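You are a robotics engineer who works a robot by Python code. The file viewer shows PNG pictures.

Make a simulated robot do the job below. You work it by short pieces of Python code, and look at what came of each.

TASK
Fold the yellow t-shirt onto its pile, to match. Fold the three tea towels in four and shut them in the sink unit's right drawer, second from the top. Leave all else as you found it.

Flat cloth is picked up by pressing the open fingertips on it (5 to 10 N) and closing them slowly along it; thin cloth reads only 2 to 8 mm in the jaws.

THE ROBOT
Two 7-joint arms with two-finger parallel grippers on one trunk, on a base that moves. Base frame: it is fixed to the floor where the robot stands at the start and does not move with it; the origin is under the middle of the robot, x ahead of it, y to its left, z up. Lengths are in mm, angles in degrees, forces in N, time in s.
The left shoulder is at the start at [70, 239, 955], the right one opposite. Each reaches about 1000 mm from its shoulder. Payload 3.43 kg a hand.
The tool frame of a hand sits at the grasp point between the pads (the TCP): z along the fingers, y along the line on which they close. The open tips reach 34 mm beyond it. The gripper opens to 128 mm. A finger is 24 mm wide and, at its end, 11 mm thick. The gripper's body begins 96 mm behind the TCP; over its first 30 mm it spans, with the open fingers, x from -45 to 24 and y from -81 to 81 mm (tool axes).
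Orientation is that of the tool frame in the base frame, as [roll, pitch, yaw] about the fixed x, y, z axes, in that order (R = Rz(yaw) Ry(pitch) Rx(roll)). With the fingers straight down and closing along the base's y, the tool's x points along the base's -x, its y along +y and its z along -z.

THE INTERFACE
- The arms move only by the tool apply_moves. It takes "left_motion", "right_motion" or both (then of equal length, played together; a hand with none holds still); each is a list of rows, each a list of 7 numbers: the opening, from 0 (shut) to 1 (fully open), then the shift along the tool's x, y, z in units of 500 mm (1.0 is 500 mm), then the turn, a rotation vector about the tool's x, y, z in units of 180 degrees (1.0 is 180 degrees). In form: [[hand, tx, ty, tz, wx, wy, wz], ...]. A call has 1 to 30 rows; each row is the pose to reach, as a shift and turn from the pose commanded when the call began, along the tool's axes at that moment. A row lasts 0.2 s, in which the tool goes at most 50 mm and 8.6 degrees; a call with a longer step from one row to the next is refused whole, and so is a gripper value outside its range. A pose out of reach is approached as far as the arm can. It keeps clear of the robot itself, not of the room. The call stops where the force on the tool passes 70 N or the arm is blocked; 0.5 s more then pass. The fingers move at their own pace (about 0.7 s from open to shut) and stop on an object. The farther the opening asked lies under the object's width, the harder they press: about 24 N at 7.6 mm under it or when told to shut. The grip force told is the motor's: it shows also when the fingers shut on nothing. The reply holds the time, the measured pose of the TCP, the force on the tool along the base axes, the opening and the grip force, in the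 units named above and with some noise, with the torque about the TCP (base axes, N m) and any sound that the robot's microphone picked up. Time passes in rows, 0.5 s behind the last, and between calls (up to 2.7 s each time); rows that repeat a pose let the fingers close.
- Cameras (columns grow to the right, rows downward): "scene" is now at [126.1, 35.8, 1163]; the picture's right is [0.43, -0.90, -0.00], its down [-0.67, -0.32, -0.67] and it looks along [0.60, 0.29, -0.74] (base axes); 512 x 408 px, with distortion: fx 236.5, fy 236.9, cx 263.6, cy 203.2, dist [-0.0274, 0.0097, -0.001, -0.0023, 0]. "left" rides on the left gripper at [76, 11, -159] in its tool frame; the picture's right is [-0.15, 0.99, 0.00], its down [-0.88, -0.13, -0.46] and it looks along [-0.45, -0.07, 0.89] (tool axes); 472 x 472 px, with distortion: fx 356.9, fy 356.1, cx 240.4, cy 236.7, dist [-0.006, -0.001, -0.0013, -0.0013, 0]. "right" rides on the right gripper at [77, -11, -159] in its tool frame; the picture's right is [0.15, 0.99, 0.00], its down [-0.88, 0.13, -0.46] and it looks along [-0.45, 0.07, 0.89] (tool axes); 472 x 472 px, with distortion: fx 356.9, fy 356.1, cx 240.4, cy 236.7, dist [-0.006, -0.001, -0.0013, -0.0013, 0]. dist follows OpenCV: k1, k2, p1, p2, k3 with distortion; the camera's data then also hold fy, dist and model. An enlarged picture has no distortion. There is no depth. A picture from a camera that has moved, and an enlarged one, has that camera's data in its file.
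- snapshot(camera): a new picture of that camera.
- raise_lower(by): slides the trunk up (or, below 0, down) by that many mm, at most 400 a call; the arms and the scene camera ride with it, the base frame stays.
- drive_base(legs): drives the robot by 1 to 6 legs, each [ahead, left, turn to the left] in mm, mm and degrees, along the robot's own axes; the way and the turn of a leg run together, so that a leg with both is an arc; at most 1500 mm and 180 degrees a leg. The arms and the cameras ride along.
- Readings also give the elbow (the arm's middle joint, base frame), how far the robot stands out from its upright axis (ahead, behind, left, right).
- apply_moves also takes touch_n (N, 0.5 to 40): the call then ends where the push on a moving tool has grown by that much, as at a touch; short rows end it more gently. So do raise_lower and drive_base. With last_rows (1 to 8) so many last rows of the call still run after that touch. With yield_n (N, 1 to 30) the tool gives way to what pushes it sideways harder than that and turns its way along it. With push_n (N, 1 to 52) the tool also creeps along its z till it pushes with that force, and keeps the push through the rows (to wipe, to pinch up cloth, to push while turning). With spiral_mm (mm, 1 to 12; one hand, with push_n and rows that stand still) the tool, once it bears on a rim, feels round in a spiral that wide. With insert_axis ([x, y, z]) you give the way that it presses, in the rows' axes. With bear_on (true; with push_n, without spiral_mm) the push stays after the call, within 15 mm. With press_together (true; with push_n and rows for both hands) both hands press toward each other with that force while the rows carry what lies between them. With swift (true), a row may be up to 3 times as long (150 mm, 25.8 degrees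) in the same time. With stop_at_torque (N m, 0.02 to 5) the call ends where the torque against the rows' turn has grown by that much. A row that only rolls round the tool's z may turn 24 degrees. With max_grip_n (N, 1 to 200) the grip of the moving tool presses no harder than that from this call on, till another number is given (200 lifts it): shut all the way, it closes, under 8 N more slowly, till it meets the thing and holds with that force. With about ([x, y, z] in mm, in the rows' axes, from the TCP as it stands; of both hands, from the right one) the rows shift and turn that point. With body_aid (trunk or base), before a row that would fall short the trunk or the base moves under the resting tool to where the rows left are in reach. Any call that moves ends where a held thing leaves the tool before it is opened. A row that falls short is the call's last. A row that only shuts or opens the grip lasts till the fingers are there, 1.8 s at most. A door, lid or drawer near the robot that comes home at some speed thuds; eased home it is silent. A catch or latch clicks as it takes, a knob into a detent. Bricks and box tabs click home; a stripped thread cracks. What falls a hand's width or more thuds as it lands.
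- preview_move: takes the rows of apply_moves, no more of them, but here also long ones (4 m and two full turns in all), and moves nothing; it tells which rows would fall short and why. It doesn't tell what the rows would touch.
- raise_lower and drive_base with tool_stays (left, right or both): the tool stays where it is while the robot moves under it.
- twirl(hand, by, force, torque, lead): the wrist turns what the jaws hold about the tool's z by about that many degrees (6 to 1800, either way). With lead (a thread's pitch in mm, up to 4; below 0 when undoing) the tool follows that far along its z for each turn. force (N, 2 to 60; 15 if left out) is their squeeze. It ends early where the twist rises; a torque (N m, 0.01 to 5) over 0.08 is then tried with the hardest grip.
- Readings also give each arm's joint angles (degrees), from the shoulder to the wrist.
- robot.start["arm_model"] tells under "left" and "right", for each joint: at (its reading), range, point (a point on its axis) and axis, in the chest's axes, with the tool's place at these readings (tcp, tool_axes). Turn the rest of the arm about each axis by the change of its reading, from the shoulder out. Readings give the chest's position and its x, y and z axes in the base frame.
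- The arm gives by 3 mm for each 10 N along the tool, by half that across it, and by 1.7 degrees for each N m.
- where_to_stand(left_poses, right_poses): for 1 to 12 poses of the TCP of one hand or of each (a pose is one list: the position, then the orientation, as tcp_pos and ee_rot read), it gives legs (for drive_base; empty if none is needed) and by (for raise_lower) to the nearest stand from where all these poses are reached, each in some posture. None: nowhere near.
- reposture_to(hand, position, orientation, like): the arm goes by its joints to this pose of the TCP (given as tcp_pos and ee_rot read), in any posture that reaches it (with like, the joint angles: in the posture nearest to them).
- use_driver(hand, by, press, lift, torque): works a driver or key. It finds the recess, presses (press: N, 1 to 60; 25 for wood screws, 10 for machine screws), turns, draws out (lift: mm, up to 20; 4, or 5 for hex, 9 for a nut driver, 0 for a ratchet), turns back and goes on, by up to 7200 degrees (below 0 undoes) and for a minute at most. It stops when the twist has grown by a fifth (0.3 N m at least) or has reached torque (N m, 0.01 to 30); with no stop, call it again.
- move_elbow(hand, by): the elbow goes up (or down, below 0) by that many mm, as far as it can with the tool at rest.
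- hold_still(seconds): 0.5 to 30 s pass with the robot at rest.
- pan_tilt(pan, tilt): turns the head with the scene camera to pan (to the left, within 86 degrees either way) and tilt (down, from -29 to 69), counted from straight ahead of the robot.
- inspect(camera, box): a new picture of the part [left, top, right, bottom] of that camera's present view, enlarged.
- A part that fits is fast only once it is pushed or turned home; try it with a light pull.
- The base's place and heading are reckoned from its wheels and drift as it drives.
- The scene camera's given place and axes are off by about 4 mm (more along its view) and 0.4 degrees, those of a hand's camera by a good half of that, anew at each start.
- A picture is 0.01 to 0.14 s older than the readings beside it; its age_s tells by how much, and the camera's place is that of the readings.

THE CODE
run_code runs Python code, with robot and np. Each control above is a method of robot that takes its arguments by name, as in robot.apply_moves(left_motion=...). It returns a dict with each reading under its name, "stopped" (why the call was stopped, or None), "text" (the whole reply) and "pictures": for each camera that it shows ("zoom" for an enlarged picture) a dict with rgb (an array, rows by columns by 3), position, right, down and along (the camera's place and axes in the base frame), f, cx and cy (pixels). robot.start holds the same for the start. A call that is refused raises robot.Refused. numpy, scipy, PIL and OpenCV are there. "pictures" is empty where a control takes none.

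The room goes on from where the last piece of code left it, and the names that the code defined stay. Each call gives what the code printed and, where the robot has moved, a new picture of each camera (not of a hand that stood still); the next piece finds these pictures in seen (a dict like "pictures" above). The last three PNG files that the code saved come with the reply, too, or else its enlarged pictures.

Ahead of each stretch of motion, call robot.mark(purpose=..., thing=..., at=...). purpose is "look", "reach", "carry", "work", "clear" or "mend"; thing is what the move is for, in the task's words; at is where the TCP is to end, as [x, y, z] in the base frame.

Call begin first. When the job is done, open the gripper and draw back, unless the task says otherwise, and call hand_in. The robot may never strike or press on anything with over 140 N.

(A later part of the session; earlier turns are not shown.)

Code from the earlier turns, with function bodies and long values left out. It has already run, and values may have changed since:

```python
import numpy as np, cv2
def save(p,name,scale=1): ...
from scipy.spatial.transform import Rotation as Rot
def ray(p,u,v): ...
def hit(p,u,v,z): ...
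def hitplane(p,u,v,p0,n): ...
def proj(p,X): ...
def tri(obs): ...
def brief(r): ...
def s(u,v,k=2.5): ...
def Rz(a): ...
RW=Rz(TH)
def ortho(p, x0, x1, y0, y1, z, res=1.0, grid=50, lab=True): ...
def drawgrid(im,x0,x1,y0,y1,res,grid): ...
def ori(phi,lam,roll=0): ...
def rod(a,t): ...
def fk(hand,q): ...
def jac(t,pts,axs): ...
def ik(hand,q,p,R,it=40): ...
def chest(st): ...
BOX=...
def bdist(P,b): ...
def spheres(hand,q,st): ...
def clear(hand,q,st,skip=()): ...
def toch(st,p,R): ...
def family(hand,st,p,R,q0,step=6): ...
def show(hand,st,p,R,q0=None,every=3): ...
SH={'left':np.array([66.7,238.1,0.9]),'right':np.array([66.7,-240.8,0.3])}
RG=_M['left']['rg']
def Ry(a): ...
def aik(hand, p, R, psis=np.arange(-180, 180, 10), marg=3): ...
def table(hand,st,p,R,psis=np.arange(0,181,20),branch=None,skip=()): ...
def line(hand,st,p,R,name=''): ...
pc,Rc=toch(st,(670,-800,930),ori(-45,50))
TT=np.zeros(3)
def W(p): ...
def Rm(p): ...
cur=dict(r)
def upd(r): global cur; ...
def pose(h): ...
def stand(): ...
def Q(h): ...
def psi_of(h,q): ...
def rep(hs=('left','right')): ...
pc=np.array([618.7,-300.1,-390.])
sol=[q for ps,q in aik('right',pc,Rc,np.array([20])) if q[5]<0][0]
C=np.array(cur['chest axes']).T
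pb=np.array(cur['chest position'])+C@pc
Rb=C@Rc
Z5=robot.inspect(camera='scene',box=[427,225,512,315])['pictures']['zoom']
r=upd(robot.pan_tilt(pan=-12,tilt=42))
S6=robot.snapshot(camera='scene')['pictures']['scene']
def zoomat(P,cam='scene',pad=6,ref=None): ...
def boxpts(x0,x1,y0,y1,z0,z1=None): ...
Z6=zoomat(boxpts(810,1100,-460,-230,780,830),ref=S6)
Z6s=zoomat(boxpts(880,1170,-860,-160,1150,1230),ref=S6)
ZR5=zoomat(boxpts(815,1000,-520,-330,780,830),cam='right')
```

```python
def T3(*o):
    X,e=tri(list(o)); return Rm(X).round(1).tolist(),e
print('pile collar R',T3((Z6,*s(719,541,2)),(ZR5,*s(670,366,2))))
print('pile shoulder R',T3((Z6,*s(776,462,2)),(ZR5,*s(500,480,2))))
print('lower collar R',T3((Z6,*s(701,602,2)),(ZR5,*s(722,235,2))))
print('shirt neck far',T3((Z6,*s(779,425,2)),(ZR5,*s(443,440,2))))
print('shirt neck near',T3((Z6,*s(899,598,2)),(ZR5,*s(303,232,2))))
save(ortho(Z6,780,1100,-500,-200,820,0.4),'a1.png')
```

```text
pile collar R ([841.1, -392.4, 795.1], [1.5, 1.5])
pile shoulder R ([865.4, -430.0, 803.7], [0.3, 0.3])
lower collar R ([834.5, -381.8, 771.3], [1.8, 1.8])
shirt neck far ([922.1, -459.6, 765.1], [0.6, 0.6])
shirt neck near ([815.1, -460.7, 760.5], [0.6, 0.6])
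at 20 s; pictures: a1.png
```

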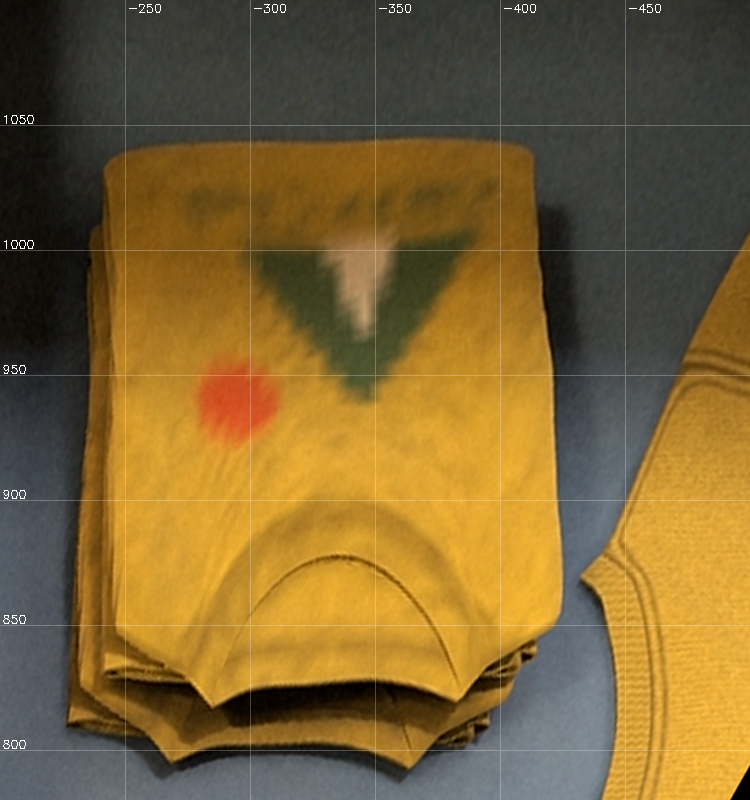

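```python
BOX['table']=([545,-955,730],[1180,-152,765]); BOX['wallR']=([-2000,-2000,0],[3000,-955,3000])
KP=[('nh0','right',(712,-865,795),ori(-12,40)),('nh1','right',(775,-865,865),ori(-12,15)),('nh2','right',(845,-865,810),ori(-12,-15)),
 ('ns0','left',(625,-590,797),ori(-10,25)),('ns1','left',(775,-590,940),ori(-10,15)),('ns2','left',(925,-590,810),ori(-10,0)),
 ('fh0','right',(1022,-865,798),ori(-12,20)),('fh1','right',(958,-865,860),ori(-12,40)),('fh2','right',(890,-865,805),ori(-12,50)),
 ('fs0','left',(1110,-590,795),ori(-10,35)),('fs1','left',(958,-590,930),ori(-10,45)),('fs2','left',(805,-590,810),ori(-10,50))]
for st in [(200,-430,-5,1354),(250,-450,-5,1354),(300,-450,-5,1300),(330,-450,-5,1250),(280,-420,-12,1320)]:
    print(st)
    for n,h,p,R in KP: line(h,st,p,R,n)
```

```text
(200, -430, -5, 1354)
nh0       r    18w-    18w-    17w-   -59w-  -118w-  -150w-  -150w-      .       .       .   q4 105
nh1       r     7w-     7w-   -18w-+  -83w-+ -126w-+ -140w-+ -125w-+     .       .       .   q4 95
nh2       r    -5w-    -6w-    -7w-    -7w-    -8w-    -8w-    -8w-    -7w-      .       .   q4 27
ns0       l   109t-    90c-    57c-    98c-   110t-+  111t-+  111t-+     .       .       .   q4 96
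ns1       l   108s-   107s-   107s-+  106s-+  106s-+  106s-+  105s-+  105s-+     .       .   q4 87
ns2       l      .       .       .       .       .       .       .       .       .       .   
fh0       r      .       .       .       .       .       .       .       .       .       .   
fh1       r    18w-    17w-    16w-   -27w-+  -62s-+  -66w-+  -52w-+  -17w-+     .       .   q4 70
fh2       r    22w-    21w-    20w-   -35w-   -73w-   -88w-   -77w-   -42w-      .       .   q4 79
fs0       l      .       .       .       .       .       .       .       .       .       .   
fs1       l    39s-+   38s-    38s-    37s-    37s-+   36s-+   36s-+   36s-+     .       .   q4 67
fs2       l    57t-+   57t-+   57t-    58t-    58t-    59t-    59t-+     .       .       .   q4 79
(250, -450, -5, 1354)
nh0       r    18w-    18w-    15w-   -71w-  -137w-  -173w-  -177w-  -146w-      .       .   q4 112
nh1       r     7w-     7w-   -37w-+ -109w-+ -156w-+ -174w-+ -159w-+     .       .       .   q4 105
nh2       r    -5w-    -6w-    -7w-+  -24w-+  -46w-+  -53w-+  -43w-+  -16w-+     .       .   q4 54
ns0       l   109t-+   65c-    51c-    98c-   110t-+  110s-+  111t-+     .       .       .   q4 103
ns1       l      .       .    107s-+  106s-+   83s-+   92s-+  106s-+  106s-+     .       .   q4 98
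ns2       l      .     20s-    18s-+   15s-+   11s-+    7s-+    2s-+     .       .       .   q4 25
fh0       r    10w-     9w-     8w-+    7w-+    7w-+    7w-+    7w-+    4s-+     .       .   q4 38
fh1       r    18w-    17w-    -8w-   -64w-+ -100w-+ -111w-+  -94w-+     .       .       .   q4 83
fh2       r    22w-    21w-     2w-   -63w-  -107w-  -124w-  -113w-   -74w-      .       .   q4 89
fs0       l      .       .       .       .       .       .       .       .       .       .   
fs1       l    39s-+   38s-    38s-    37s-    37s-+   36s-+   36s-+   36s-+     .       .   q4 81
fs2       l    57t-+   57t-+   46c-    58t-    58t-    59t-    59t-+     .       .       .   q4 88
(300, -450, -5, 1300)
nh0       r    18w-    18w-    17w-   -70w-  -145w-  -191w-  -203w-      .       .       .   q4 125
nh1       r      .       .    -52w-+ -129w-+ -180w-+ -199w-+ -184w-+     .       .       .   q4 118
nh2       r      .       .       .    -73w-+ -105w-+ -114w-+  -99w-+     .       .       .   q4 76
ns0       l   104t-+   50c-    47c-    90c-+   95s-+   59s-+     .       .       .       .   q4 113
ns1       l      .       .       .     78s-+   25s-+   39s-+   92s-+  106s-+     .       .   q4 108
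ns2       l    28s-    28s-+   28s-+   27s-+    6s-+  -15s-+  -33s-+  -38s-+     .       .   q4 58
fh0       r     9w-     9w-     6w-+  -38w-+  -65w-+  -71w-+  -57w-+  -23w-+     .       .   q4 66
fh1       r    18w-    17w-   -29w-   -96w-+ -138w-+ -150w-+ -132w-+     .       .       .   q4 99
fh2       r    22w-    21w-   -12w-   -87w-  -139w-  -161w-  -150w-      .       .       .   q4 105
fs0       l    66w-    66w-    61s-    47s-+   31s-+   15s-+    3s-+     .       .       .   q4 33
fs1       l    39s-+   39s-    38s-    38s-    36s-+   17s-+   31s-+   36s-+     .       .   q4 94
fs2       l    57t-+   38c-+   17c-    45c-    58t-    48s-    42s-+     .       .       .   q4 102
(330, -450, -5, 1250)
nh0       r    18w-    18w-    17w-   -70w-  -150w-  -201w-  -218w-      .       .       .   q4 135
nh1       r      .       .       .   -144w-+ -196w-+ -214w-+ -196w-+     .       .       .   q4 127
nh2       r      .       .       .    -99w-+ -135w-+ -144w-+ -127w-+     .       .       .   q4 88
ns0       l      .       .       .       .     80s-+   30s-+     .       .       .       .   q4 120
ns1       l      .       .       .       .    -12s-+    6s-+   80s-+  106s-+     .       .   q4 114
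ns2       l      .     28s-+   28s-+   27s-+    9s-+  -29s-+  -39s-+  -52s-+     .       .   q4 71
fh0       r     9w-     9w-   -17w-+  -69w-+ -101w-+ -108w-+  -90w-+     .       .       .   q4 79
fh1       r    18w-    17w-   -44w-+ -115w-+ -159w-+ -172w-+ -152w-+     .       .       .   q4 109
fh2       r    21w-    21w-   -22w-  -103w-  -159w-  -183w-  -172w-      .       .       .   q4 116
fs0       l    66w-    66w-    66w-    65w-+   34s-+   -2s-+  -24s-+  -38s-+     .       .   q4 55
fs1       l    39s-+   39s-    38s-    38s-     2s-+  -22s-+   14s-+   31s-+     .       .   q4 103
fs2       l    36t-+   12t-+   22c-    33c-    58t-    15s-     9s-+     .       .       .   q4 110
(280, -420, -12, 1320)
nh0       r    18w-    17w-    17w-   -54w-  -122w-  -163w-  -170w-      .       .       .   q4 116
nh1       r     7w-     7w-   -26w-+  -97w-+ -145w-+ -162w-+ -148w-+     .       .       .   q4 107
nh2       r      .       .     -7w-+  -17w-+  -41w-+  -48w-+  -37w-+  -10w-+     .       .   q4 57
ns0       l   104c-+   43c-    49c-    98c-+   93s-+   64s-+   85s-+     .       .       .   q4 109
ns1       l      .       .       .     72s-+   22s-+   42s-+   91s-+  106s-+     .       .   q4 105
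ns2       l    28s-    28s-    28s-+   22s-+    2s-+  -18s-+  -33s-+     .       .       .   q4 53
fh0       r     9w-     9w-     8w-+    7w-+    7w-+    7w-+    7w-+    6s-+     .       .   q4 43
fh1       r    18w-    17w-     3w-+  -56w-+  -93w-+ -104w-+  -88w-+     .       .       .   q4 85
fh2       r    21w-    21w-    14w-   -53w-  -100w-  -119w-  -110w-      .       .       .   q4 93
fs0       l    53s-    51s-    45s-    37s-+   28s-+   19s-+   13s-+     .       .       .   q4 22
fs1       l    39s-+   38s-    38s-    37s-    33s-+   17s-+   30s-+   36s-+     .       .   q4 91
fs2       l    57t-+   32c-+   22c-+   58c-    58t-    51s-    48s-+     .       .       .   q4 97
at 20 s; pictures: none, as the robot has not moved
```

```python
robot.mark(purpose="reach",thing="the yellow t-shirt",at=W([770,-810,963]).round().tolist())
r=upd(robot.move_elbow(hand='right',by=-40)); rep(('right',))
def leg_to(X,Y,H):
    st=stand(); o=cur['robot x, y, heading']; p=Rm([o[0],o[1],0]); h0=o[2]-np.degrees(np.arctan2(RW[1,0],RW[0,0]))
    dh=H-h0; d=Rz(np.radians(h0+dh/2)).T@np.array([X-p[0],Y-p[1],0])
    if abs(dh)>1e-3: d*= (np.radians(dh)/2)/np.sin(np.radians(dh)/2)
    return [round(float(d[0]),1),round(float(d[1]),1),round(float(dh),1)]
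print(clear('right',Q('right'),(220,-410,-10,1354)),clear('left',Q('left'),(220,-410,-10,1354)),leg_to(220,-410,-10))
if clear('right',Q('right'),(220,-410,-10,1354))[0]>50:
    r=upd(robot.drive_base(legs=[leg_to(220,-410,-10)])); rep(); print(cur['robot x, y, heading'])
```

```text
t 21.3 stopped None stand [   4.1    0.4  -12.  1355. ]
 r p [ 546.7 -421.7  963. ] z [0.57, -0.51, -0.64] y [0.67, 0.75, -0.0] F [ 0.8 -2.1  0.6] w 128.1 g 0.0
    q [ 13.  14. -17. 117. -20. -90.  43.] psi 19 clear (192, 'counter', 'body')
(118, 'wallR', 'body') (118, 'kettle', 'body') [292.9, -359.1, 2.2]
t 24.6 stopped None stand [ 222.  -412.1  -10.1 1355. ]
 l p [ 676.6 -162.5 1171.8] z [-0.01, -0.0, -1.0] y [0.17, 0.98, -0.0] F [-0.1  0.  -0.1] w 128.1 g 0.0
    q [  78.   67.  -64.  137.   98. -103.   70.] psi 78 clear (120, 'kettle', 'body')
 r p [ 778.3 -815.2  962.1] z [0.58, -0.49, -0.64] y [0.64, 0.77, -0.0] F [ 0.7 -3.5  0.9] w 128.1 g 0.0
    q [ 13.  14. -18. 117. -20. -90.  43.] psi 19 clear (116, 'wallR', 'body')
[298.0, -361.6, 1.8]
at 25 s; pictures: scene, right, left
```

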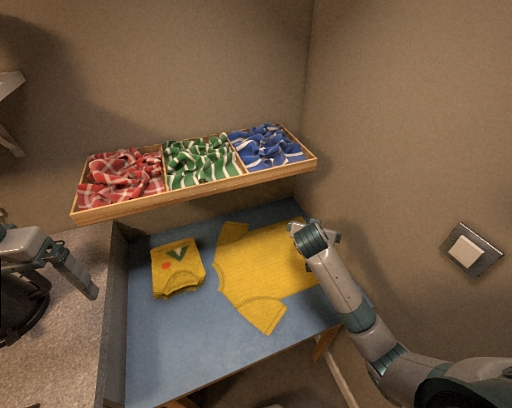

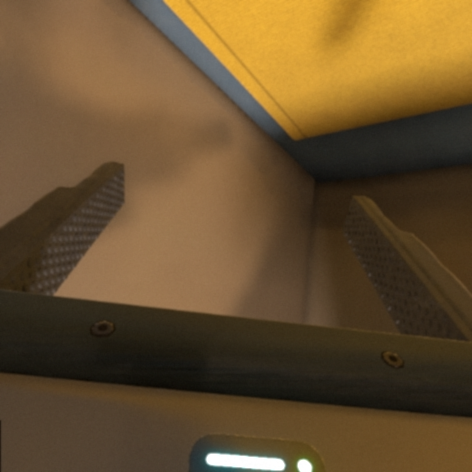

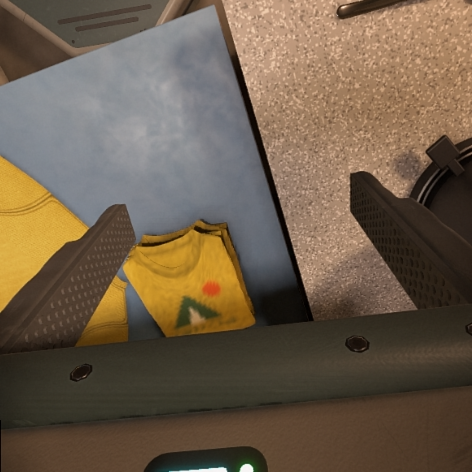

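```python
S7=seen['scene'];R7=seen['right'];L7=seen['left']
Z7=zoomat(boxpts(580,1170,-960,-440,765),ref=S7)
Z7b=zoomat(boxpts(800,1190,-980,-800,765),ref=S7)
ZR7=robot.inspect(camera='right',box=[230,90,350,210])['pictures']['zoom']
save(Z7,'a1.png',2); save(Z7b,'a2.png',2); save(ZR7,'a3.png',1.5)
```

```text
at 25 s; pictures: a1.png, a2.png, a3.png
```

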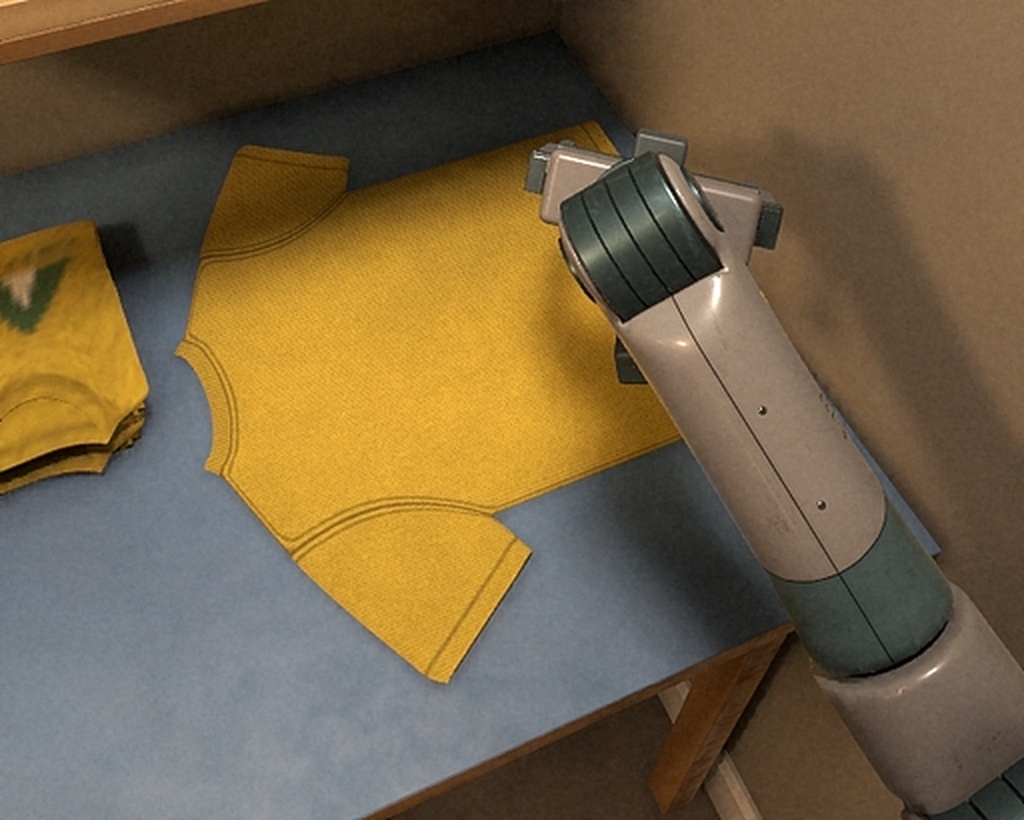

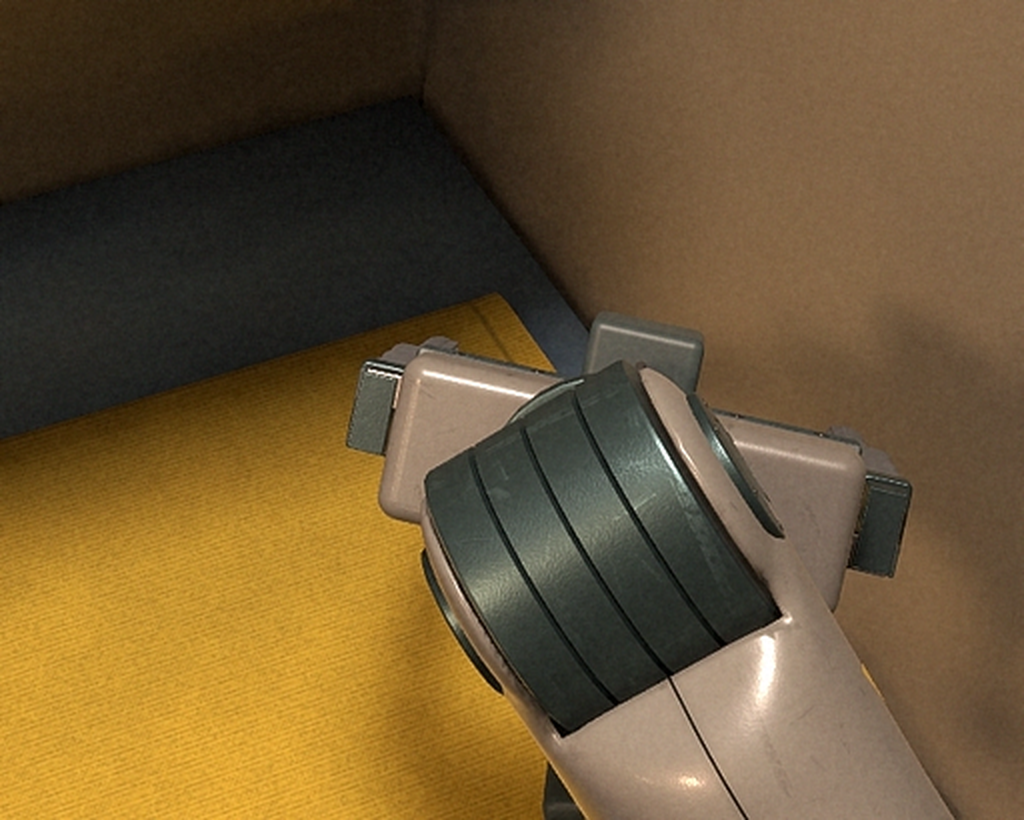

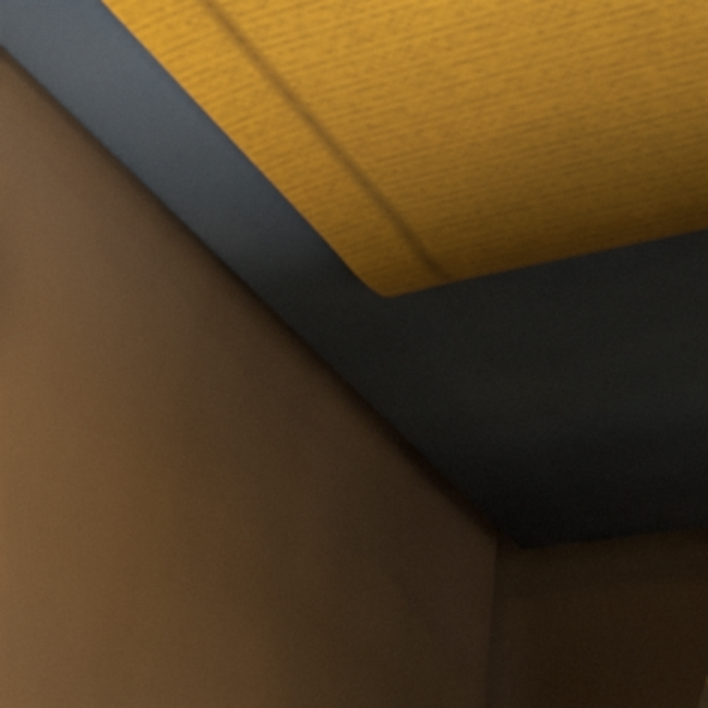

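```python
print('far hem',T3((Z7b,*s(497,292,2)),(ZR7,*s(384,299,1.5))))
print('table BR',T3((Z7b,*s(416,94,2)),(ZR7,*s(515,549,1.5))))
print('wall corner',T3((Z7b,*s(425,60,2)),(ZR7,*s(494,590,1.5))))
print('table FL',Rm(hit(L7,215,4,765)),Rm(hit(S7,126,409,765)))
ZL7=zoomat(boxpts(680,1080,-560,-220,765,810),cam='left',ref=L7)
Z7c=zoomat(boxpts(680,1080,-560,-220,765,810),ref=S7)
save(ZL7,'a1.png',2); save(Z7c,'a2.png',2); save(ortho(Z7,520,1210,-1000,-400,765,0.7),'a3.png')
```

```text
far hem ([1031.1, -924.6, 760.6], [2.3, 2.3])
table BR ([1173.6, -953.4, 762.2], [1.2, 1.2])
wall corner ([1192.3, -967.8, 766.2], [1.0, 1.0])
table FL [ 533.5 -151.4  765. ] [ 566.9 -154.7  765. ]
at 25 s; pictures: a1.png, a2.png, a3.png
```

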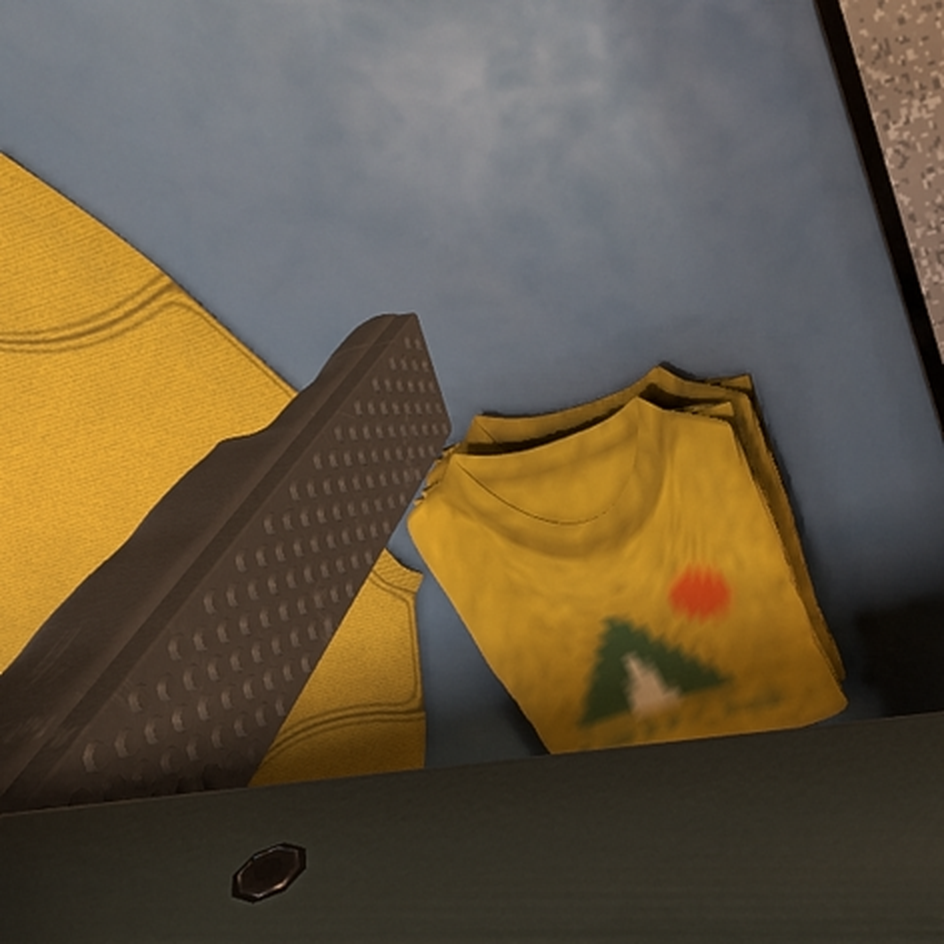

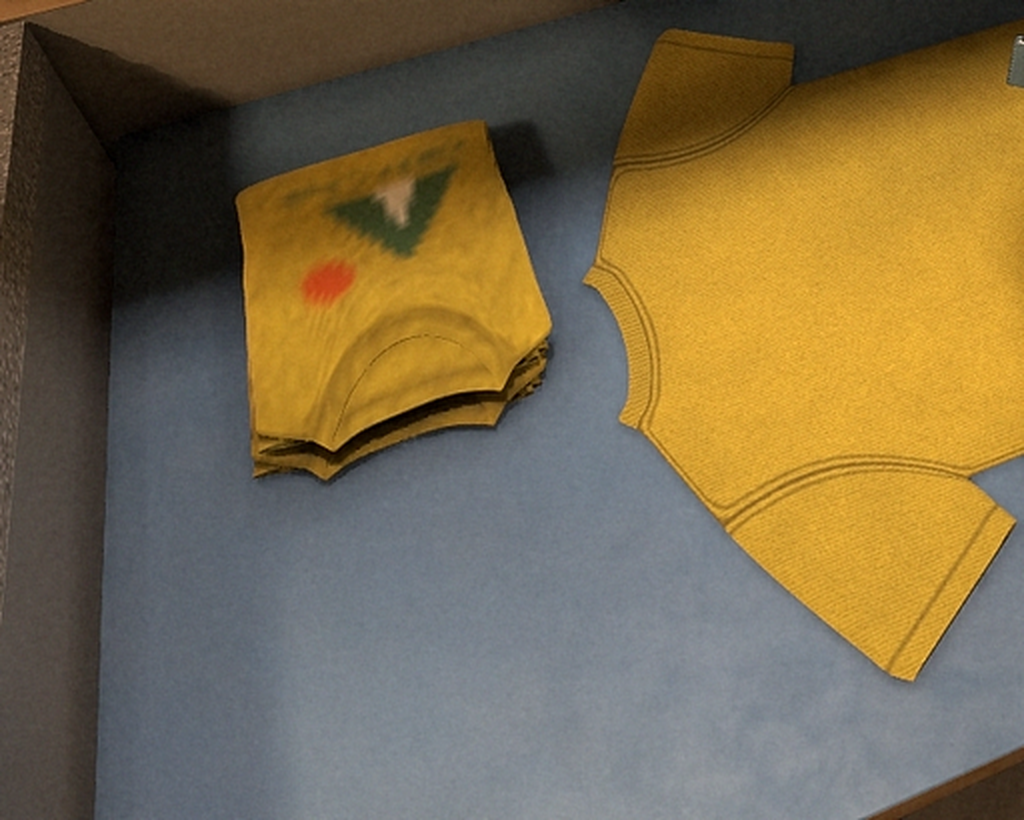

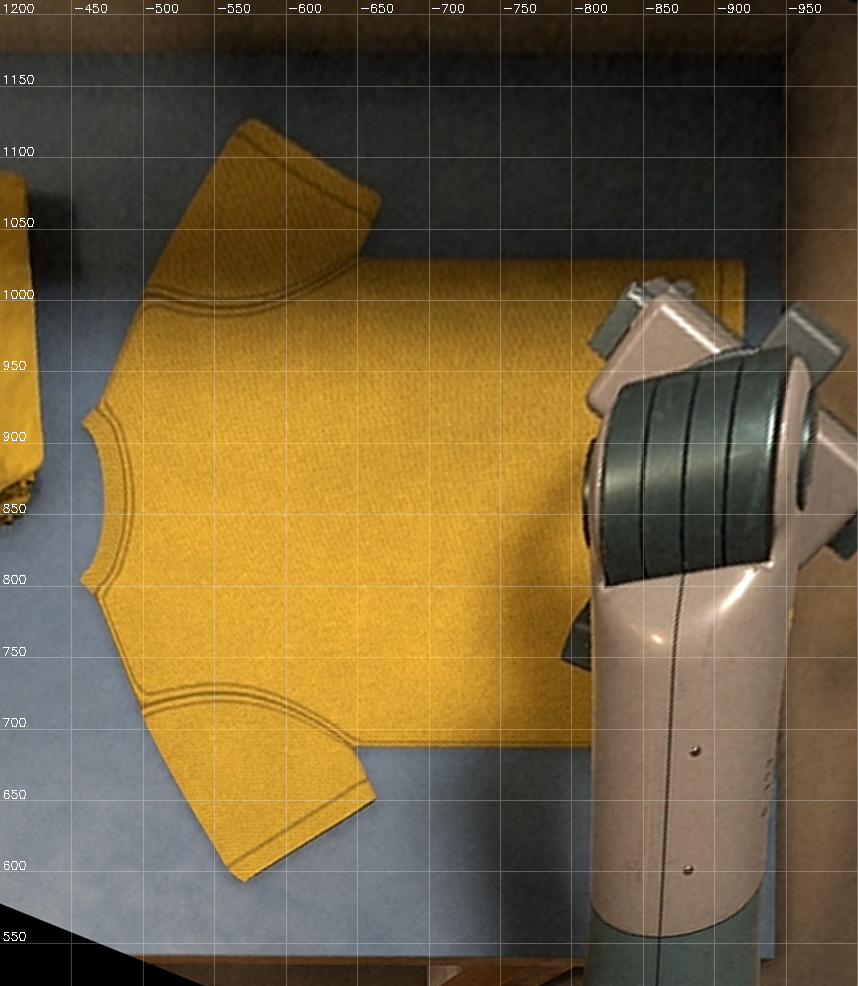

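```python
for n,a,b in [('pile collar L',(334,450),(639,397)),('pile collar R',(502,391),(452,455)),('pile shoulder L',(252,432),(727,419)),('pile shoulder R',(552,335),(407,522)),('pile back L',(236,200),(846,708)),('low collar L',(326,481),(660,365)),('low hem L',(254,477),(750,375)),('shirt neck far',(583,280),(424,573)),('near shoulder',(727,528),(166,272))]:
    print(n,T3((Z7c,*s(*a,2)),(ZL7,*s(*b,2))))
Z7s=zoomat(boxpts(880,1180,-860,-160,1140,1200),ref=S7); save(Z7s,'a1.png',2)
```

```text
pile collar L ([820.0, -293.8, 809.7], [3.2, 3.2])
pile collar R ([818.3, -393.5, 814.0], [3.0, 3.0])
pile shoulder L ([838.6, -253.5, 825.9], [3.9, 3.9])
pile shoulder R ([843.7, -430.1, 817.9], [1.8, 1.8])
pile back L ([1025.4, -251.7, 822.2], [0.2, 0.2])
low collar L ([815.1, -283.2, 788.6], [3.0, 3.0])
low hem L ([836.1, -242.5, 785.1], [2.9, 2.9])
shirt neck far ([895.0, -456.5, 785.5], [4.8, 4.8])
near shoulder ([695.7, -496.1, 787.8], [6.3, 6.3])
at 25 s; pictures: a1.png
```

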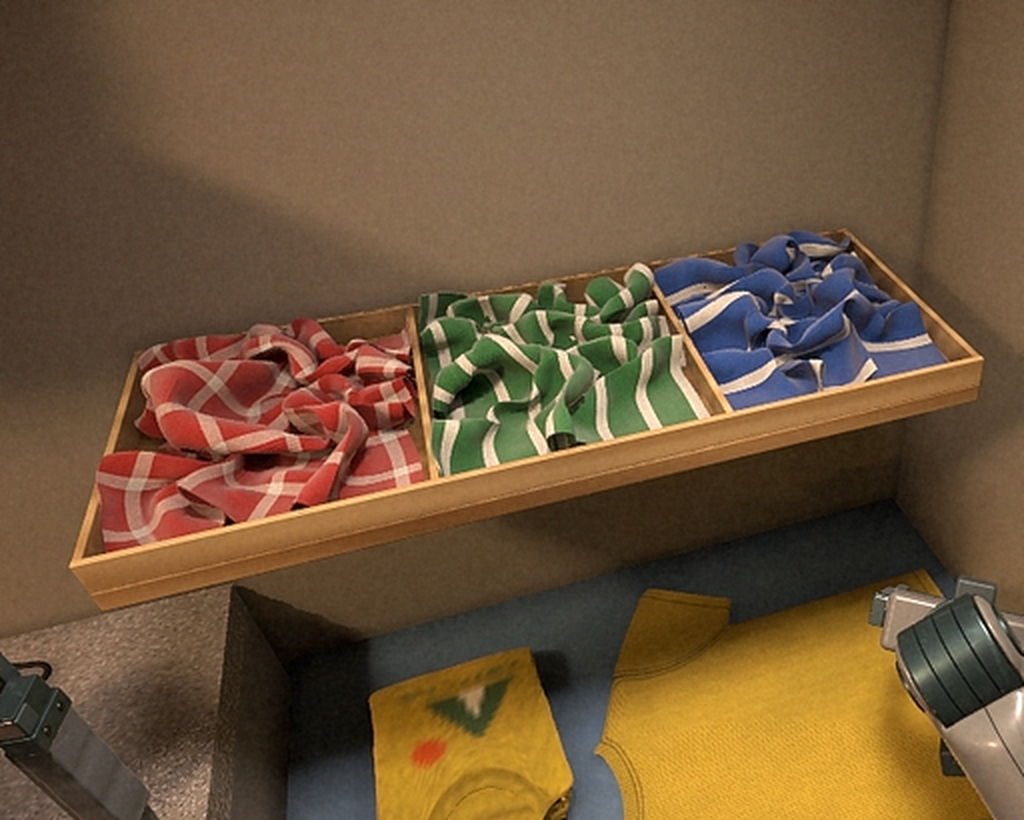

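```python
from scipy.interpolate import CubicSpline, PchipInterpolator
from scipy.spatial.transform import RotationSpline, Slerp
BOX['wallR']=([-2000,-2000,0],[3000,-958,3000]); BOX['table']=([540,-950,735],[1175,-152,772]); BOX['wallB']=([1180,-2000,0],[3000,3000,3000])
OPEN={'left':128.,'right':128.}
def dense(keys,v=200.,w=35.,ease=True,minrows=2):
    """keys: {hand:[(p,R,open_mm),...]} (start pose is prepended). v mm/s, w deg/s. -> {hand:[(p,R,o)...]}"""
    K={h:[(*pose(h),OPEN[h])]+list(k) for h,k in keys.items()}
    for h in K:
        for i in range(1,len(K[h])):
            p,R,o=K[h][i]; pp,Rp,op=K[h][i-1]
            K[h][i]=(np.array(pp if p is None else p,float),Rp if R is None else R,op if o is None else o)
    n=len(next(iter(K.values()))); t=[0]
    for i in range(1,n):
        t.append(t[-1]+max(1e-3,*[max(np.linalg.norm(K[h][i][0]-K[h][i-1][0])/v,np.degrees(Rot.from_matrix(K[h][i][1]@K[h][i-1][1].T).magnitude())/w,abs(K[h][i][2]-K[h][i-1][2])/150.) for h in K]))
    t=np.array(t); F={}
    for h in K:
        P=np.array([k[0] for k in K[h]]); RR=Rot.from_matrix(np.array([k[1] for k in K[h]])); O=np.array([k[2] for k in K[h]],float)
        F[h]=(PchipInterpolator(t,P),RotationSpline(t,RR) if n>2 else Slerp(t,RR),PchipInterpolator(t,O))
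    # reparametrise by effort
    tt=np.linspace(0,t[-1],400); c=np.zeros(399)
    for h in K:
        P=F[h][0](tt); RR=F[h][1](tt); O=F[h][2](tt)
        c=np.maximum.reduce([c,np.linalg.norm(np.diff(P,axis=0),axis=1)/v,np.degrees((RR[1:]*RR[:-1].inv()).magnitude())/w,np.abs(np.diff(O))/150.])
    cs=np.r_[0,np.cumsum(c+1e-7)]; T=cs[-1]; ta=min(0.5,T) if ease else 0
    N=max(minrows,int(np.ceil((T+ta)/0.2))); u=np.arange(1,N+1)/N*(T+ta)
    if ease: sgl=np.where(u<ta,u*u/(2*ta),np.where(u>T,T-(T+ta-u)**2/(2*ta),u-ta/2))
    else: sgl=u
    ts=np.clip(np.interp(sgl,cs,tt),0,t[-1]); ts[-1]=t[-1]
    return {h:list(zip(F[h][0](ts),F[h][1](ts).as_matrix(),F[h][2](ts))) for h in K}
def rows_of(h,L):
    p0,R0_=pose(h)
    return [[float(np.clip(o/128.,0,1)),*(R0_.T@(p-p0)/500.).tolist(),*(Rot.from_matrix(R0_.T@R).as_rotvec()/np.pi).tolist()] for p,R,o in L]
def sim(D,st=None,q0=None,verbose=True,skip=('table',)):
    st=st or stand(); out={}; SS={}
    for h in ('left','right'):
        q=Q(h) if not q0 or h not in q0 else q0[h]
        if h not in D: SS[h]=[spheres(h,q,st)[0]]; continue
        worst=(1e9,);wt=(1e9,); err=0; ps=[]; SS[h]=[]; lim=1e9
        for i,(p,R,o) in enumerate(D[h]):
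            q,n=ik(h,q,*toch(st,p,R)); err=max(err,n*300); c=clear(h,q,st,skip); ps.append(psi_of(h,q)); S=spheres(h,q,st)[0]; SS[h].append(S)
            if c[0]<worst[0]: worst=(*c,i)
            d=(bdist(S[:,:3],BOX['table'])-S[:,3]).min()
            if d<wt[0]: wt=(round(d),i)
            lim=min(lim,np.minimum(q-RG[:,0],RG[:,1]-q).min())
        out[h]=q
        if verbose: print(h,'rows',len(D[h]),'err %.1f'%err,'clear',worst,'table',wt,'psi %.0f..%.0f end %.0f'%(min(ps),max(ps),ps[-1]),'lim %.0f'%lim,'q',q.round(0))
    N=max(len(SS['left']),len(SS['right'])); m=(1e9,)
    for i in range(N):
        A=SS['left'][min(i,len(SS['left'])-1)];B=SS['right'][min(i,len(SS['right'])-1)]
        d=(np.linalg.norm(A[:,None,:3]-B[None,:,:3],axis=2)-A[:,None,3]-B[None,:,3]).min()
        if d<m[0]: m=(round(d),i)
    if verbose: print(' arms apart',m)
    return out
def prev(D):
    kw={h+'_motion':rows_of(h,L[::int(np.ceil(len(L)/29))]+[L[-1]]) for h,L in D.items()}
    print('preview:',robot.preview_move(**kw)['text'])
def run(D,chunk=30,**kw):
    N=len(next(iter(D.values()))); k=int(np.ceil(N/chunk)); b=np.linspace(0,N,k+1).round().astype(int)
    for i in range(k):
        r=upd(robot.apply_moves(**{h+'_motion':rows_of(h,L[b[i]:b[i+1]]) for h,L in D.items()},**kw))
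        for h,L in D.items(): OPEN[h]=float(L[b[i+1]-1][2])
        extra=[l for l in r['text'].split('\n') if not l.startswith(('left_','right_','time','trunk travel','robot x','stands out','chest','head pan'))]
        if extra: print('  >>',extra)
        if r['stopped']: print('STOPPED',r['stopped']); break
    return r
def mark(purpose,thing,at): robot.mark(purpose=purpose,thing=thing,at=W(at).round().tolist())
def tipoff(R): # TCP relative to the lowest fingertip edge centre
    sgn=np.sign(-R[2,0]) if abs(R[2,0])>0.02 else 0
    return -(34*R[:,2]+sgn*10*R[:,0])
RL=ori(10,20); RR_=ori(-10,35)
gl=np.array([622,-583,772.]); gr=np.array([697,-872,772.])
pl=gl+tipoff(RL); pr=gr+tipoff(RR_); print(pl,pr)
D=dense({'left':[((640,-400,1000),ori(0,15),90),(pl+[0,0,45],RL,50)],'right':[((720,-840,900),ori(-25,45),90),(pr+[0,0,45],RR_,50)]})
sim(D); prev(D)
```

```text
[ 619.8 -583.4  807.4] [ 685.9 -870.   805.6]
left rows 16 err 11.6 clear (12, 'kettle', 'elbow', 8) table (163, 15) psi 76..87 end 76 lim 2 q [  58.   -1. -105.  102.   40.  -97.  128.]
right rows 16 err 0.0 clear (-24, 'wallR', 'elbow', 15) table (136, 15) psi 19..50 end 50 lim 24 q [ -2.  37. -13. 115.  21. -69.  26.]
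 arms apart (106, 15)
preview: every row is in reach
at 25 s; pictures: scene
```

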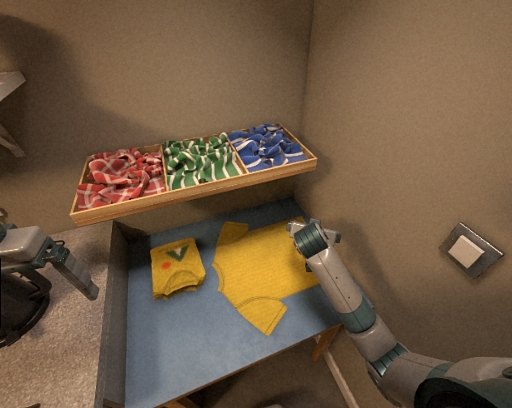

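```python
D=dense({'left':[((690,-300,1060),ori(5,5),110),((670,-480,940),ori(8,12),80)],'right':[((755,-825,925),ori(-33,47),110),((725,-840,885),ori(-25,42),80)]})
qs=sim(D); prev(D)
mark('reach','the yellow t-shirt',(686,-870,806))
r=run(D); rep()
print(cur['left_elbow'],cur['right_elbow'])
```

```text
left rows 13 err 0.1 clear (-27, 'kettle', 'elbow', 8) table (256, 12) psi 72..79 end 72 lim 7 q [  60.   17.  -88.  118.   50. -102.  115.]
right rows 13 err 0.1 clear (53, 'wallR', 'elbow', 12) table (150, 12) psi 19..32 end 32 lim 25 q [  2.  25. -14. 117.   1. -78.  37.]
 arms apart (150, 12)
preview: every row is in reach
  >> ["left joints allow a turn about the tool's z of: [320.0, -70.0]", "right joints allow a turn about the tool's z of: [90.0, -300.0]"]
t 28.4 stopped None stand [ 221.2 -413.5  -10.1 1355.9]
 l p [ 668.  -479.9  940.9] z [0.21, 0.03, -0.98] y [-0.14, 0.99, -0.0] F [ 0.3  1.1 -0.2] w 80.8 g 0.0
    q [  61.   17.  -90.  119.   51. -102.  116.] psi 73 clear (38, 'kettle', 'elbow')
 r p [ 724.1 -839.7  885.7] z [0.61, -0.29, -0.74] y [0.43, 0.91, -0.0] F [ 0.7 -2.1  0.5] w 80.6 g 0.2
    q [  2.  24. -13. 118.   0. -78.  36.] psi 32 clear (55, 'wallR', 'elbow')
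[723.0, -9.0, 1153.0] [428.0, -760.0, 963.0]
at 28 s; pictures: scene, right, left
```

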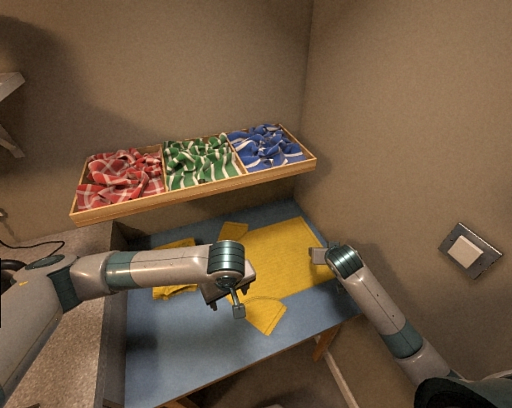

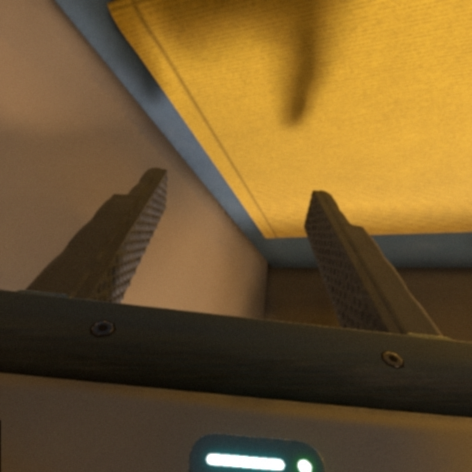

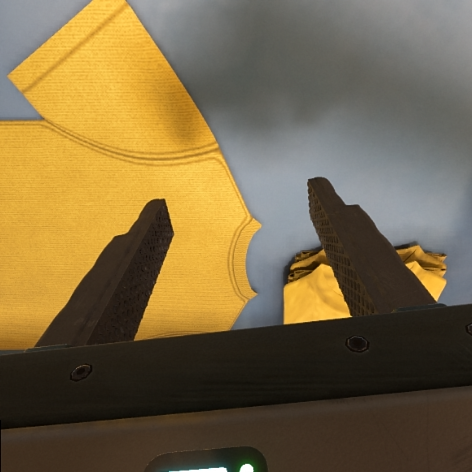

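```python
S8=seen['scene'];R8=seen['right'];L8=seen['left']
print('elbow path',[spheres('left',q,stand())[2][3].round(0) for q in [Q('left')]])
for z in (760,770,780):
    print(z,'L: cuff low',Rm(hit(L8,8,75,z))[:2],'armpit',Rm(hit(L8,43,120,z))[:2],'neck',Rm(hit(L8,262,226,z))[:2],Rm(hit(L8,258,294,z))[:2])
    print('   R: near hem',Rm(hit(R8,109,4,z))[:2],'far hem',Rm(hit(R8,263,238,z))[:2],'BR',Rm(hit(R8,272,267,z))[:2])
    print('   S: cuff low',Rm(hit(Z7,*s(532,549,2),z))[:2],'armpit',Rm(hit(Z7,*s(494,514,2),z))[:2],'neck',Rm(hit(Z7,*s(204,468,2),z))[:2],Rm(hit(Z7,*s(174,353,2),z))[:2],'tip',Rm(hit(Z7,*s(446,686,2),z))[:2])
print(T3((R8,263,238),(ZR7,*s(384,299,1.5))),T3((R8,263,238),(Z7b,*s(497,292,2))))
print(T3((L8,258,294),(ZL7,*s(424,573,2))),T3((L8,258,294),(Z7c,*s(583,280,2))))
```

```text
elbow path [array([ 706., -162., 1155.])]
760 L: cuff low [ 639.9 -667.8] armpit [ 678.5 -652.5] neck [ 805.5 -451.4] [ 920.5 -453.4]
   R: near hem [ 678.3 -918.5] far hem [1050.7 -929.7] BR [1198.8 -953.5]
   S: cuff low [ 654.4 -665.2] armpit [ 688.9 -650.4] neck [ 806.9 -455.8] [ 918.  -456.9] tip [ 592.8 -570.2]
770 L: cuff low [ 637.4 -662. ] armpit [ 674.8 -647.2] neck [ 797.8 -452.3] [ 909.2 -454.3]
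   R: near hem [ 672.7 -911.3] far hem [1025.8 -921.9] BR [1166.3 -944.5]
   S: cuff low [ 650.7 -662.6] armpit [ 684.8 -647.9] neck [ 801.3 -455.8] [ 911.1 -456.9] tip [ 589.8 -568.8]
780 L: cuff low [ 634.8 -656.2] armpit [ 671.  -641.9] neck [ 790.1 -453.3] [ 897.9 -455.2]
   R: near hem [ 667.2 -904.1] far hem [1000.9 -914.1] BR [1133.7 -935.5]
   S: cuff low [ 646.9 -660. ] armpit [ 680.6 -645.5] neck [ 795.6 -455.8] [ 904.1 -456.8] tip [ 586.8 -567.3]
([1008.4, -915.6, 776.0], [1.4, 1.4]) ([1024.4, -919.5, 769.7], [2.2, 2.2])
([891.1, -455.2, 784.8], [1.1, 1.1]) ([912.3, -456.0, 768.0], [1.9, 1.9])
at 28 s; pictures: none, as the robot has not moved
```

```python
BOX['kettle']=([765,20,900],[935,200,1160]); BOX['khandle']=([835,-65,950],[905,30,1135]); ZT=774.
import copy
def with_state(state,f):
    # run f with a pretend state {hand:(p,R,o)}
    global pose
    op=pose; oo=dict(OPEN)
    pose=lambda h:(state[h][0],state[h][1]) if h in state else op(h)
    for h in state: OPEN[h]=state[h][2]
    try: return f()
    finally: pose=op; OPEN.update(oo)
def chain(segs,q0=None,st=None,verbose=True):
    state={}; q=dict(q0 or {}); 
    for keys in segs:
        D=with_state(state,lambda:dense(keys))
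        q.update(sim(D,st=st,q0={h:q.get(h,Q(h)) for h in ('left','right')},verbose=verbose))
        state.update({h:L[-1] for h,L in D.items()})
    return q
def q_at_psi(h,psi,q=None):
    q=Q(h) if q is None else q; t,R,_,_=fk(h,q)
    c=[qq for ps,qq in aik(h,t,R,np.array([psi]))]
    return min(c,key=lambda x:np.abs(x-q).sum()) if c else None
def at_tip(x,y,z,R): return np.array([x,y,z],float)+tipoff(R)
RL=ori(22,28); RR_=ori(-10,35)
app={'left':[(at_tip(611,-586,ZT+20,RL),RL,50)],'right':[(at_tip(685,-866,ZT+20,RR_),RR_,50)]}
dn={'left':[(at_tip(611,-586,ZT,RL),RL,0)],'right':[(at_tip(685,-866,ZT,RR_),RR_,0)]}
def arc(x0,x1,y0,y1,hgt,o0,o1,zend,n=4):
    K=[]
    for i in range(1,n+1):
        u=i/n; a=np.pi*u; R=ori(o0[0]+(o1[0]-o0[0])*u,o0[1]+(o1[1]-o0[1])*u)
        tip=np.array([(x0+x1)/2-(x1-x0)/2*np.cos(a),y0+(y1-y0)*u,ZT+8+hgt*np.sin(a)+(zend-8)*u])
        K.append((tip-34*R[:,2],R,0))
    return K
fold={'left':arc(619,890,-586,-586,110,(22,28),(-15,10),18),'right':arc(692,822,-866,-866,52,(-10,35),(-10,0),14)}
for ps in (10,0,-10):
    q=q_at_psi('right',ps); print('psi',ps,q.round(0),fk('right',q)[2][3].round(0),fk('right',Q('right'))[2][3].round(0))
    chain([app,dn,fold],{'right':q})
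```

```text
psi 10 [  0.   8.   2. 118.  -3. -78.  16.] [ 104. -299. -424.] [ 114. -408. -393.]
left rows 7 err 0.1 clear (99, 'khandle', 'elbow', 0) table (132, 6) psi 65..73 end 65 lim 7 q [  49.   -6. -102.   95.   30. -108.  135.]
right rows 7 err 0.1 clear (17, 'wallR', 'body', 6) table (115, 6) psi 10..27 end 27 lim 27 q [ -6.  19.   3. 113.  17. -73.   4.]
 arms apart (84, 6)
left rows 4 err 0.1 clear (170, 'counter', 'elbow', 3) table (112, 3) psi 65..66 end 66 lim 8 q [  48.   -6. -104.   92.   29. -105.  135.]
right rows 4 err 0.1 clear (17, 'wallR', 'body', 0) table (96, 3) psi 27..27 end 27 lim 31 q [ -6.  18.   3. 111.  17. -69.   4.]
 arms apart (84, 0)
left rows 13 err 0.1 clear (15, 'shelf', 'wrist', 10) table (119, 0) psi 66..80 end 79 lim 8 q [ 63.   0. -91.  55.  59. -68.  56.]
right rows 13 err 0.1 clear (3, 'wallR', 'body', 11) table (100, 0) psi 20..27 end 20 lim 14 q [ 35.  15. -10.  65.  18. -99.   2.]
 arms apart (85, 0)
psi 0 [  1.   0.   8. 118.  -5. -77.   6.] [ 109. -246. -427.] [ 114. -408. -393.]
left rows 7 err 0.1 clear (99, 'khandle', 'elbow', 0) table (132, 6) psi 65..73 end 65 lim 7 q [  49.   -6. -102.   95.   30. -108.  135.]
right rows 7 err 0.1 clear (17, 'wallR', 'body', 6) table (115, 6) psi 0..16 end 16 lim 24 q [ -5.  11.  10. 113.  15. -75.  -5.]
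 arms apart (77, 6)
left rows 4 err 0.1 clear (170, 'counter', 'elbow', 3) table (112, 3) psi 65..66 end 66 lim 8 q [  48.   -6. -104.   92.   29. -105.  135.]
right rows 4 err 0.1 clear (17, 'wallR', 'body', 0) table (96, 3) psi 16..16 end 16 lim 31 q [ -5.  11.  10. 111.  15. -72.  -6.]
 arms apart (76, 3)
left rows 13 err 0.1 clear (15, 'shelf', 'wrist', 10) table (119, 0) psi 66..80 end 79 lim 8 q [ 63.   0. -91.  55.  59. -68.  56.]
right rows 13 err 0.1 clear (3, 'wallR', 'body', 11) table (100, 0) psi 11..16 end 11 lim 12 q [  35.   11.   -2.   65.   10. -100.   -3.]
 arms apart (78, 0)
psi -10 [  3.  -7.  15. 118.  -6. -76.  -3.] [ 119. -194. -424.] [ 114. -408. -393.]
left rows 7 err 0.1 clear (99, 'khandle', 'elbow', 0) table (132, 6) psi 65..73 end 65 lim 7 q [  49.   -6. -102.   95.   30. -108.  135.]
right rows 7 err 0.1 clear (17, 'wallR', 'body', 6) table (115, 6) psi -10..6 end 6 lim 16 q [ -3.   4.  17. 113.  13. -78. -15.]
 arms apart (62, 6)
left rows 4 err 0.1 clear (170, 'counter', 'elbow', 3) table (112, 3) psi 65..66 end 66 lim 8 q [  48.   -6. -104.   92.   29. -105.  135.]
right rows 4 err 0.1 clear (17, 'wallR', 'body', 0) table (96, 3) psi 6..6 end 6 lim 26 q [ -4.   3.  17. 111.  13. -74. -15.]
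 arms apart (59, 3)
left rows 13 err 0.1 clear (15, 'shelf', 'wrist', 10) table (119, 0) psi 66..80 end 79 lim 8 q [ 63.   0. -91.  55.  59. -68.  56.]
right rows 13 err 0.1 clear (3, 'wallR', 'body', 11) table (100, 0) psi 2..6 end 2 lim 12 q [  35.    6.    6.   65.    2. -101.   -8.]
 arms apart (62, 0)
at 28 s; pictures: none, as the robot has not moved
```

```python
BOX['shelf']=([878,-856,1136],[1180,-165,1190])
_sim=sim
def check(D,minc=8,skip=('table',),minapart=15):
    st=stand(); ok=True
    for h in D:
        q=Q(h)
        for p,R,o in D[h]:
            q,n=ik(h,q,*toch(st,p,R)); c=clear(h,q,st,skip)
            if c[0]<minc or n*300>6: ok=False
    return ok
def go(keys,v=200,w=35,minc=8,skip=('table',),force=False,quiet=False,**kw):
    D=dense(keys,v,w); sim(D,skip=skip,verbose=not quiet)
    if not force and not check(D,minc,skip): raise RuntimeError('path not clear')
    r=run(D,**kw)
    if not quiet: rep(tuple(keys))
    return r
mark('reach','the yellow t-shirt',app['right'][0][0])
r=upd(robot.move_elbow(hand='right',by=-33)); rep(('right',))
r=go(app)
```

```text
t 29.7 stopped None stand [ 221.2 -413.1  -10.1 1355.6]
 r p [ 724.6 -839.4  885.3] z [0.61, -0.28, -0.74] y [0.42, 0.91, 0.0] F [ 0.4 -2.9  1. ] w 80.6 g 0.1
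    q [  0.  11.  -1. 118.  -2. -78.  20.] psi 14 clear (63, 'wallR', 'body')
left rows 7 err 0.1 clear (98, 'khandle', 'elbow', 0) table (132, 6) psi 65..73 end 65 lim 7 q [  49.   -6. -103.   95.   30. -108.  135.]
right rows 7 err 0.1 clear (17, 'wallR', 'body', 6) table (115, 6) psi 15..31 end 31 lim 27 q [ -6.  22.   1. 113.  18. -71.   8.]
 arms apart (84, 6)
  >> ["left joints allow a turn about the tool's z of: [330.0, -70.0]", "right joints allow a turn about the tool's z of: [90.0, -290.0]"]
t 31.6 stopped None stand [ 220.6 -414.4  -10.1 1355. ]
 l p [ 605.1 -588.9  829.4] z [0.43, 0.18, -0.88] y [-0.38, 0.93, 0.0] F [0.3 1.  0.3] w 50.8 g 0.0
    q [  53.   -7. -106.   95.   34. -106.  140.] psi 71 clear (135, 'table', 'body')
 r p [ 674.  -864.1  827.4] z [0.57, -0.1, -0.82] y [0.18, 0.98, 0.0] F [ 0.3 -2.6  0.1] w 51.7 g 0.1
    q [ -6.  22.   1. 114.  18. -71.   8.] psi 31 clear (16, 'wallR', 'body')
at 32 s; pictures: scene, right, left
```

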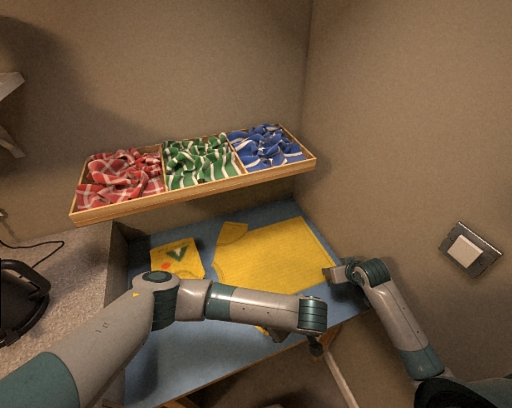

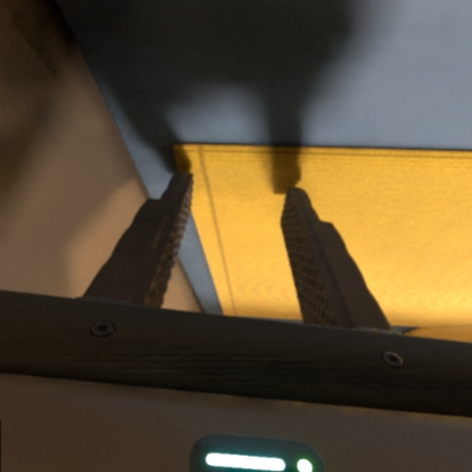

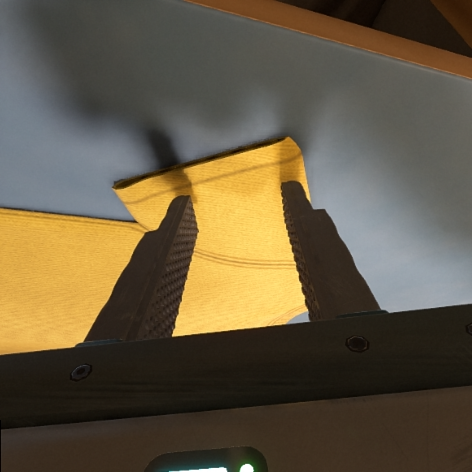

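```python
R9=seen['right'];L9=seen['left']
for z in (765,772,779):
    print(z,'hem',Rm(hit(R9,172,145,z))[:2],Rm(hit(R9,460,151,z))[:2],'tip',Rm(hit(L9,289,137,z))[:2],'cuff',Rm(hit(L9,112,184,z))[:2],'armpit',Rm(hit(L9,135,220,z))[:2])
print(T3((R9,172,145),(R8,109,4)),T3((L9,112,184),(L8,8,75)),T3((L9,135,220),(L8,43,120)))
save(np.hstack([ortho(R9,620,780,-960,-800,772,0.35,20),ortho(L9,550,710,-680,-520,772,0.35,20)]),'a1.png')
```

```text
765 hem [ 684.7 -912.2] [ 684.1 -743.6] tip [ 594.  -556.6] cuff [ 654.  -658.9] armpit [ 690.6 -643.6]
772 hem [ 677.  -909.2] [ 676.4 -748.5] tip [ 588.8 -559.7] cuff [ 646.3 -657.8] armpit [ 681.5 -643.1]
779 hem [ 669.3 -906.2] [ 668.7 -753.4] tip [ 583.7 -562.8] cuff [ 638.6 -656.7] armpit [ 672.3 -642.6]
([668.1, -905.4, 779.4], [0.7, 0.7]) ([634.6, -655.7, 782.1], [0.6, 0.6]) ([671.3, -642.4, 779.5], [0.2, 0.2])
at 32 s; pictures: a1.png
```

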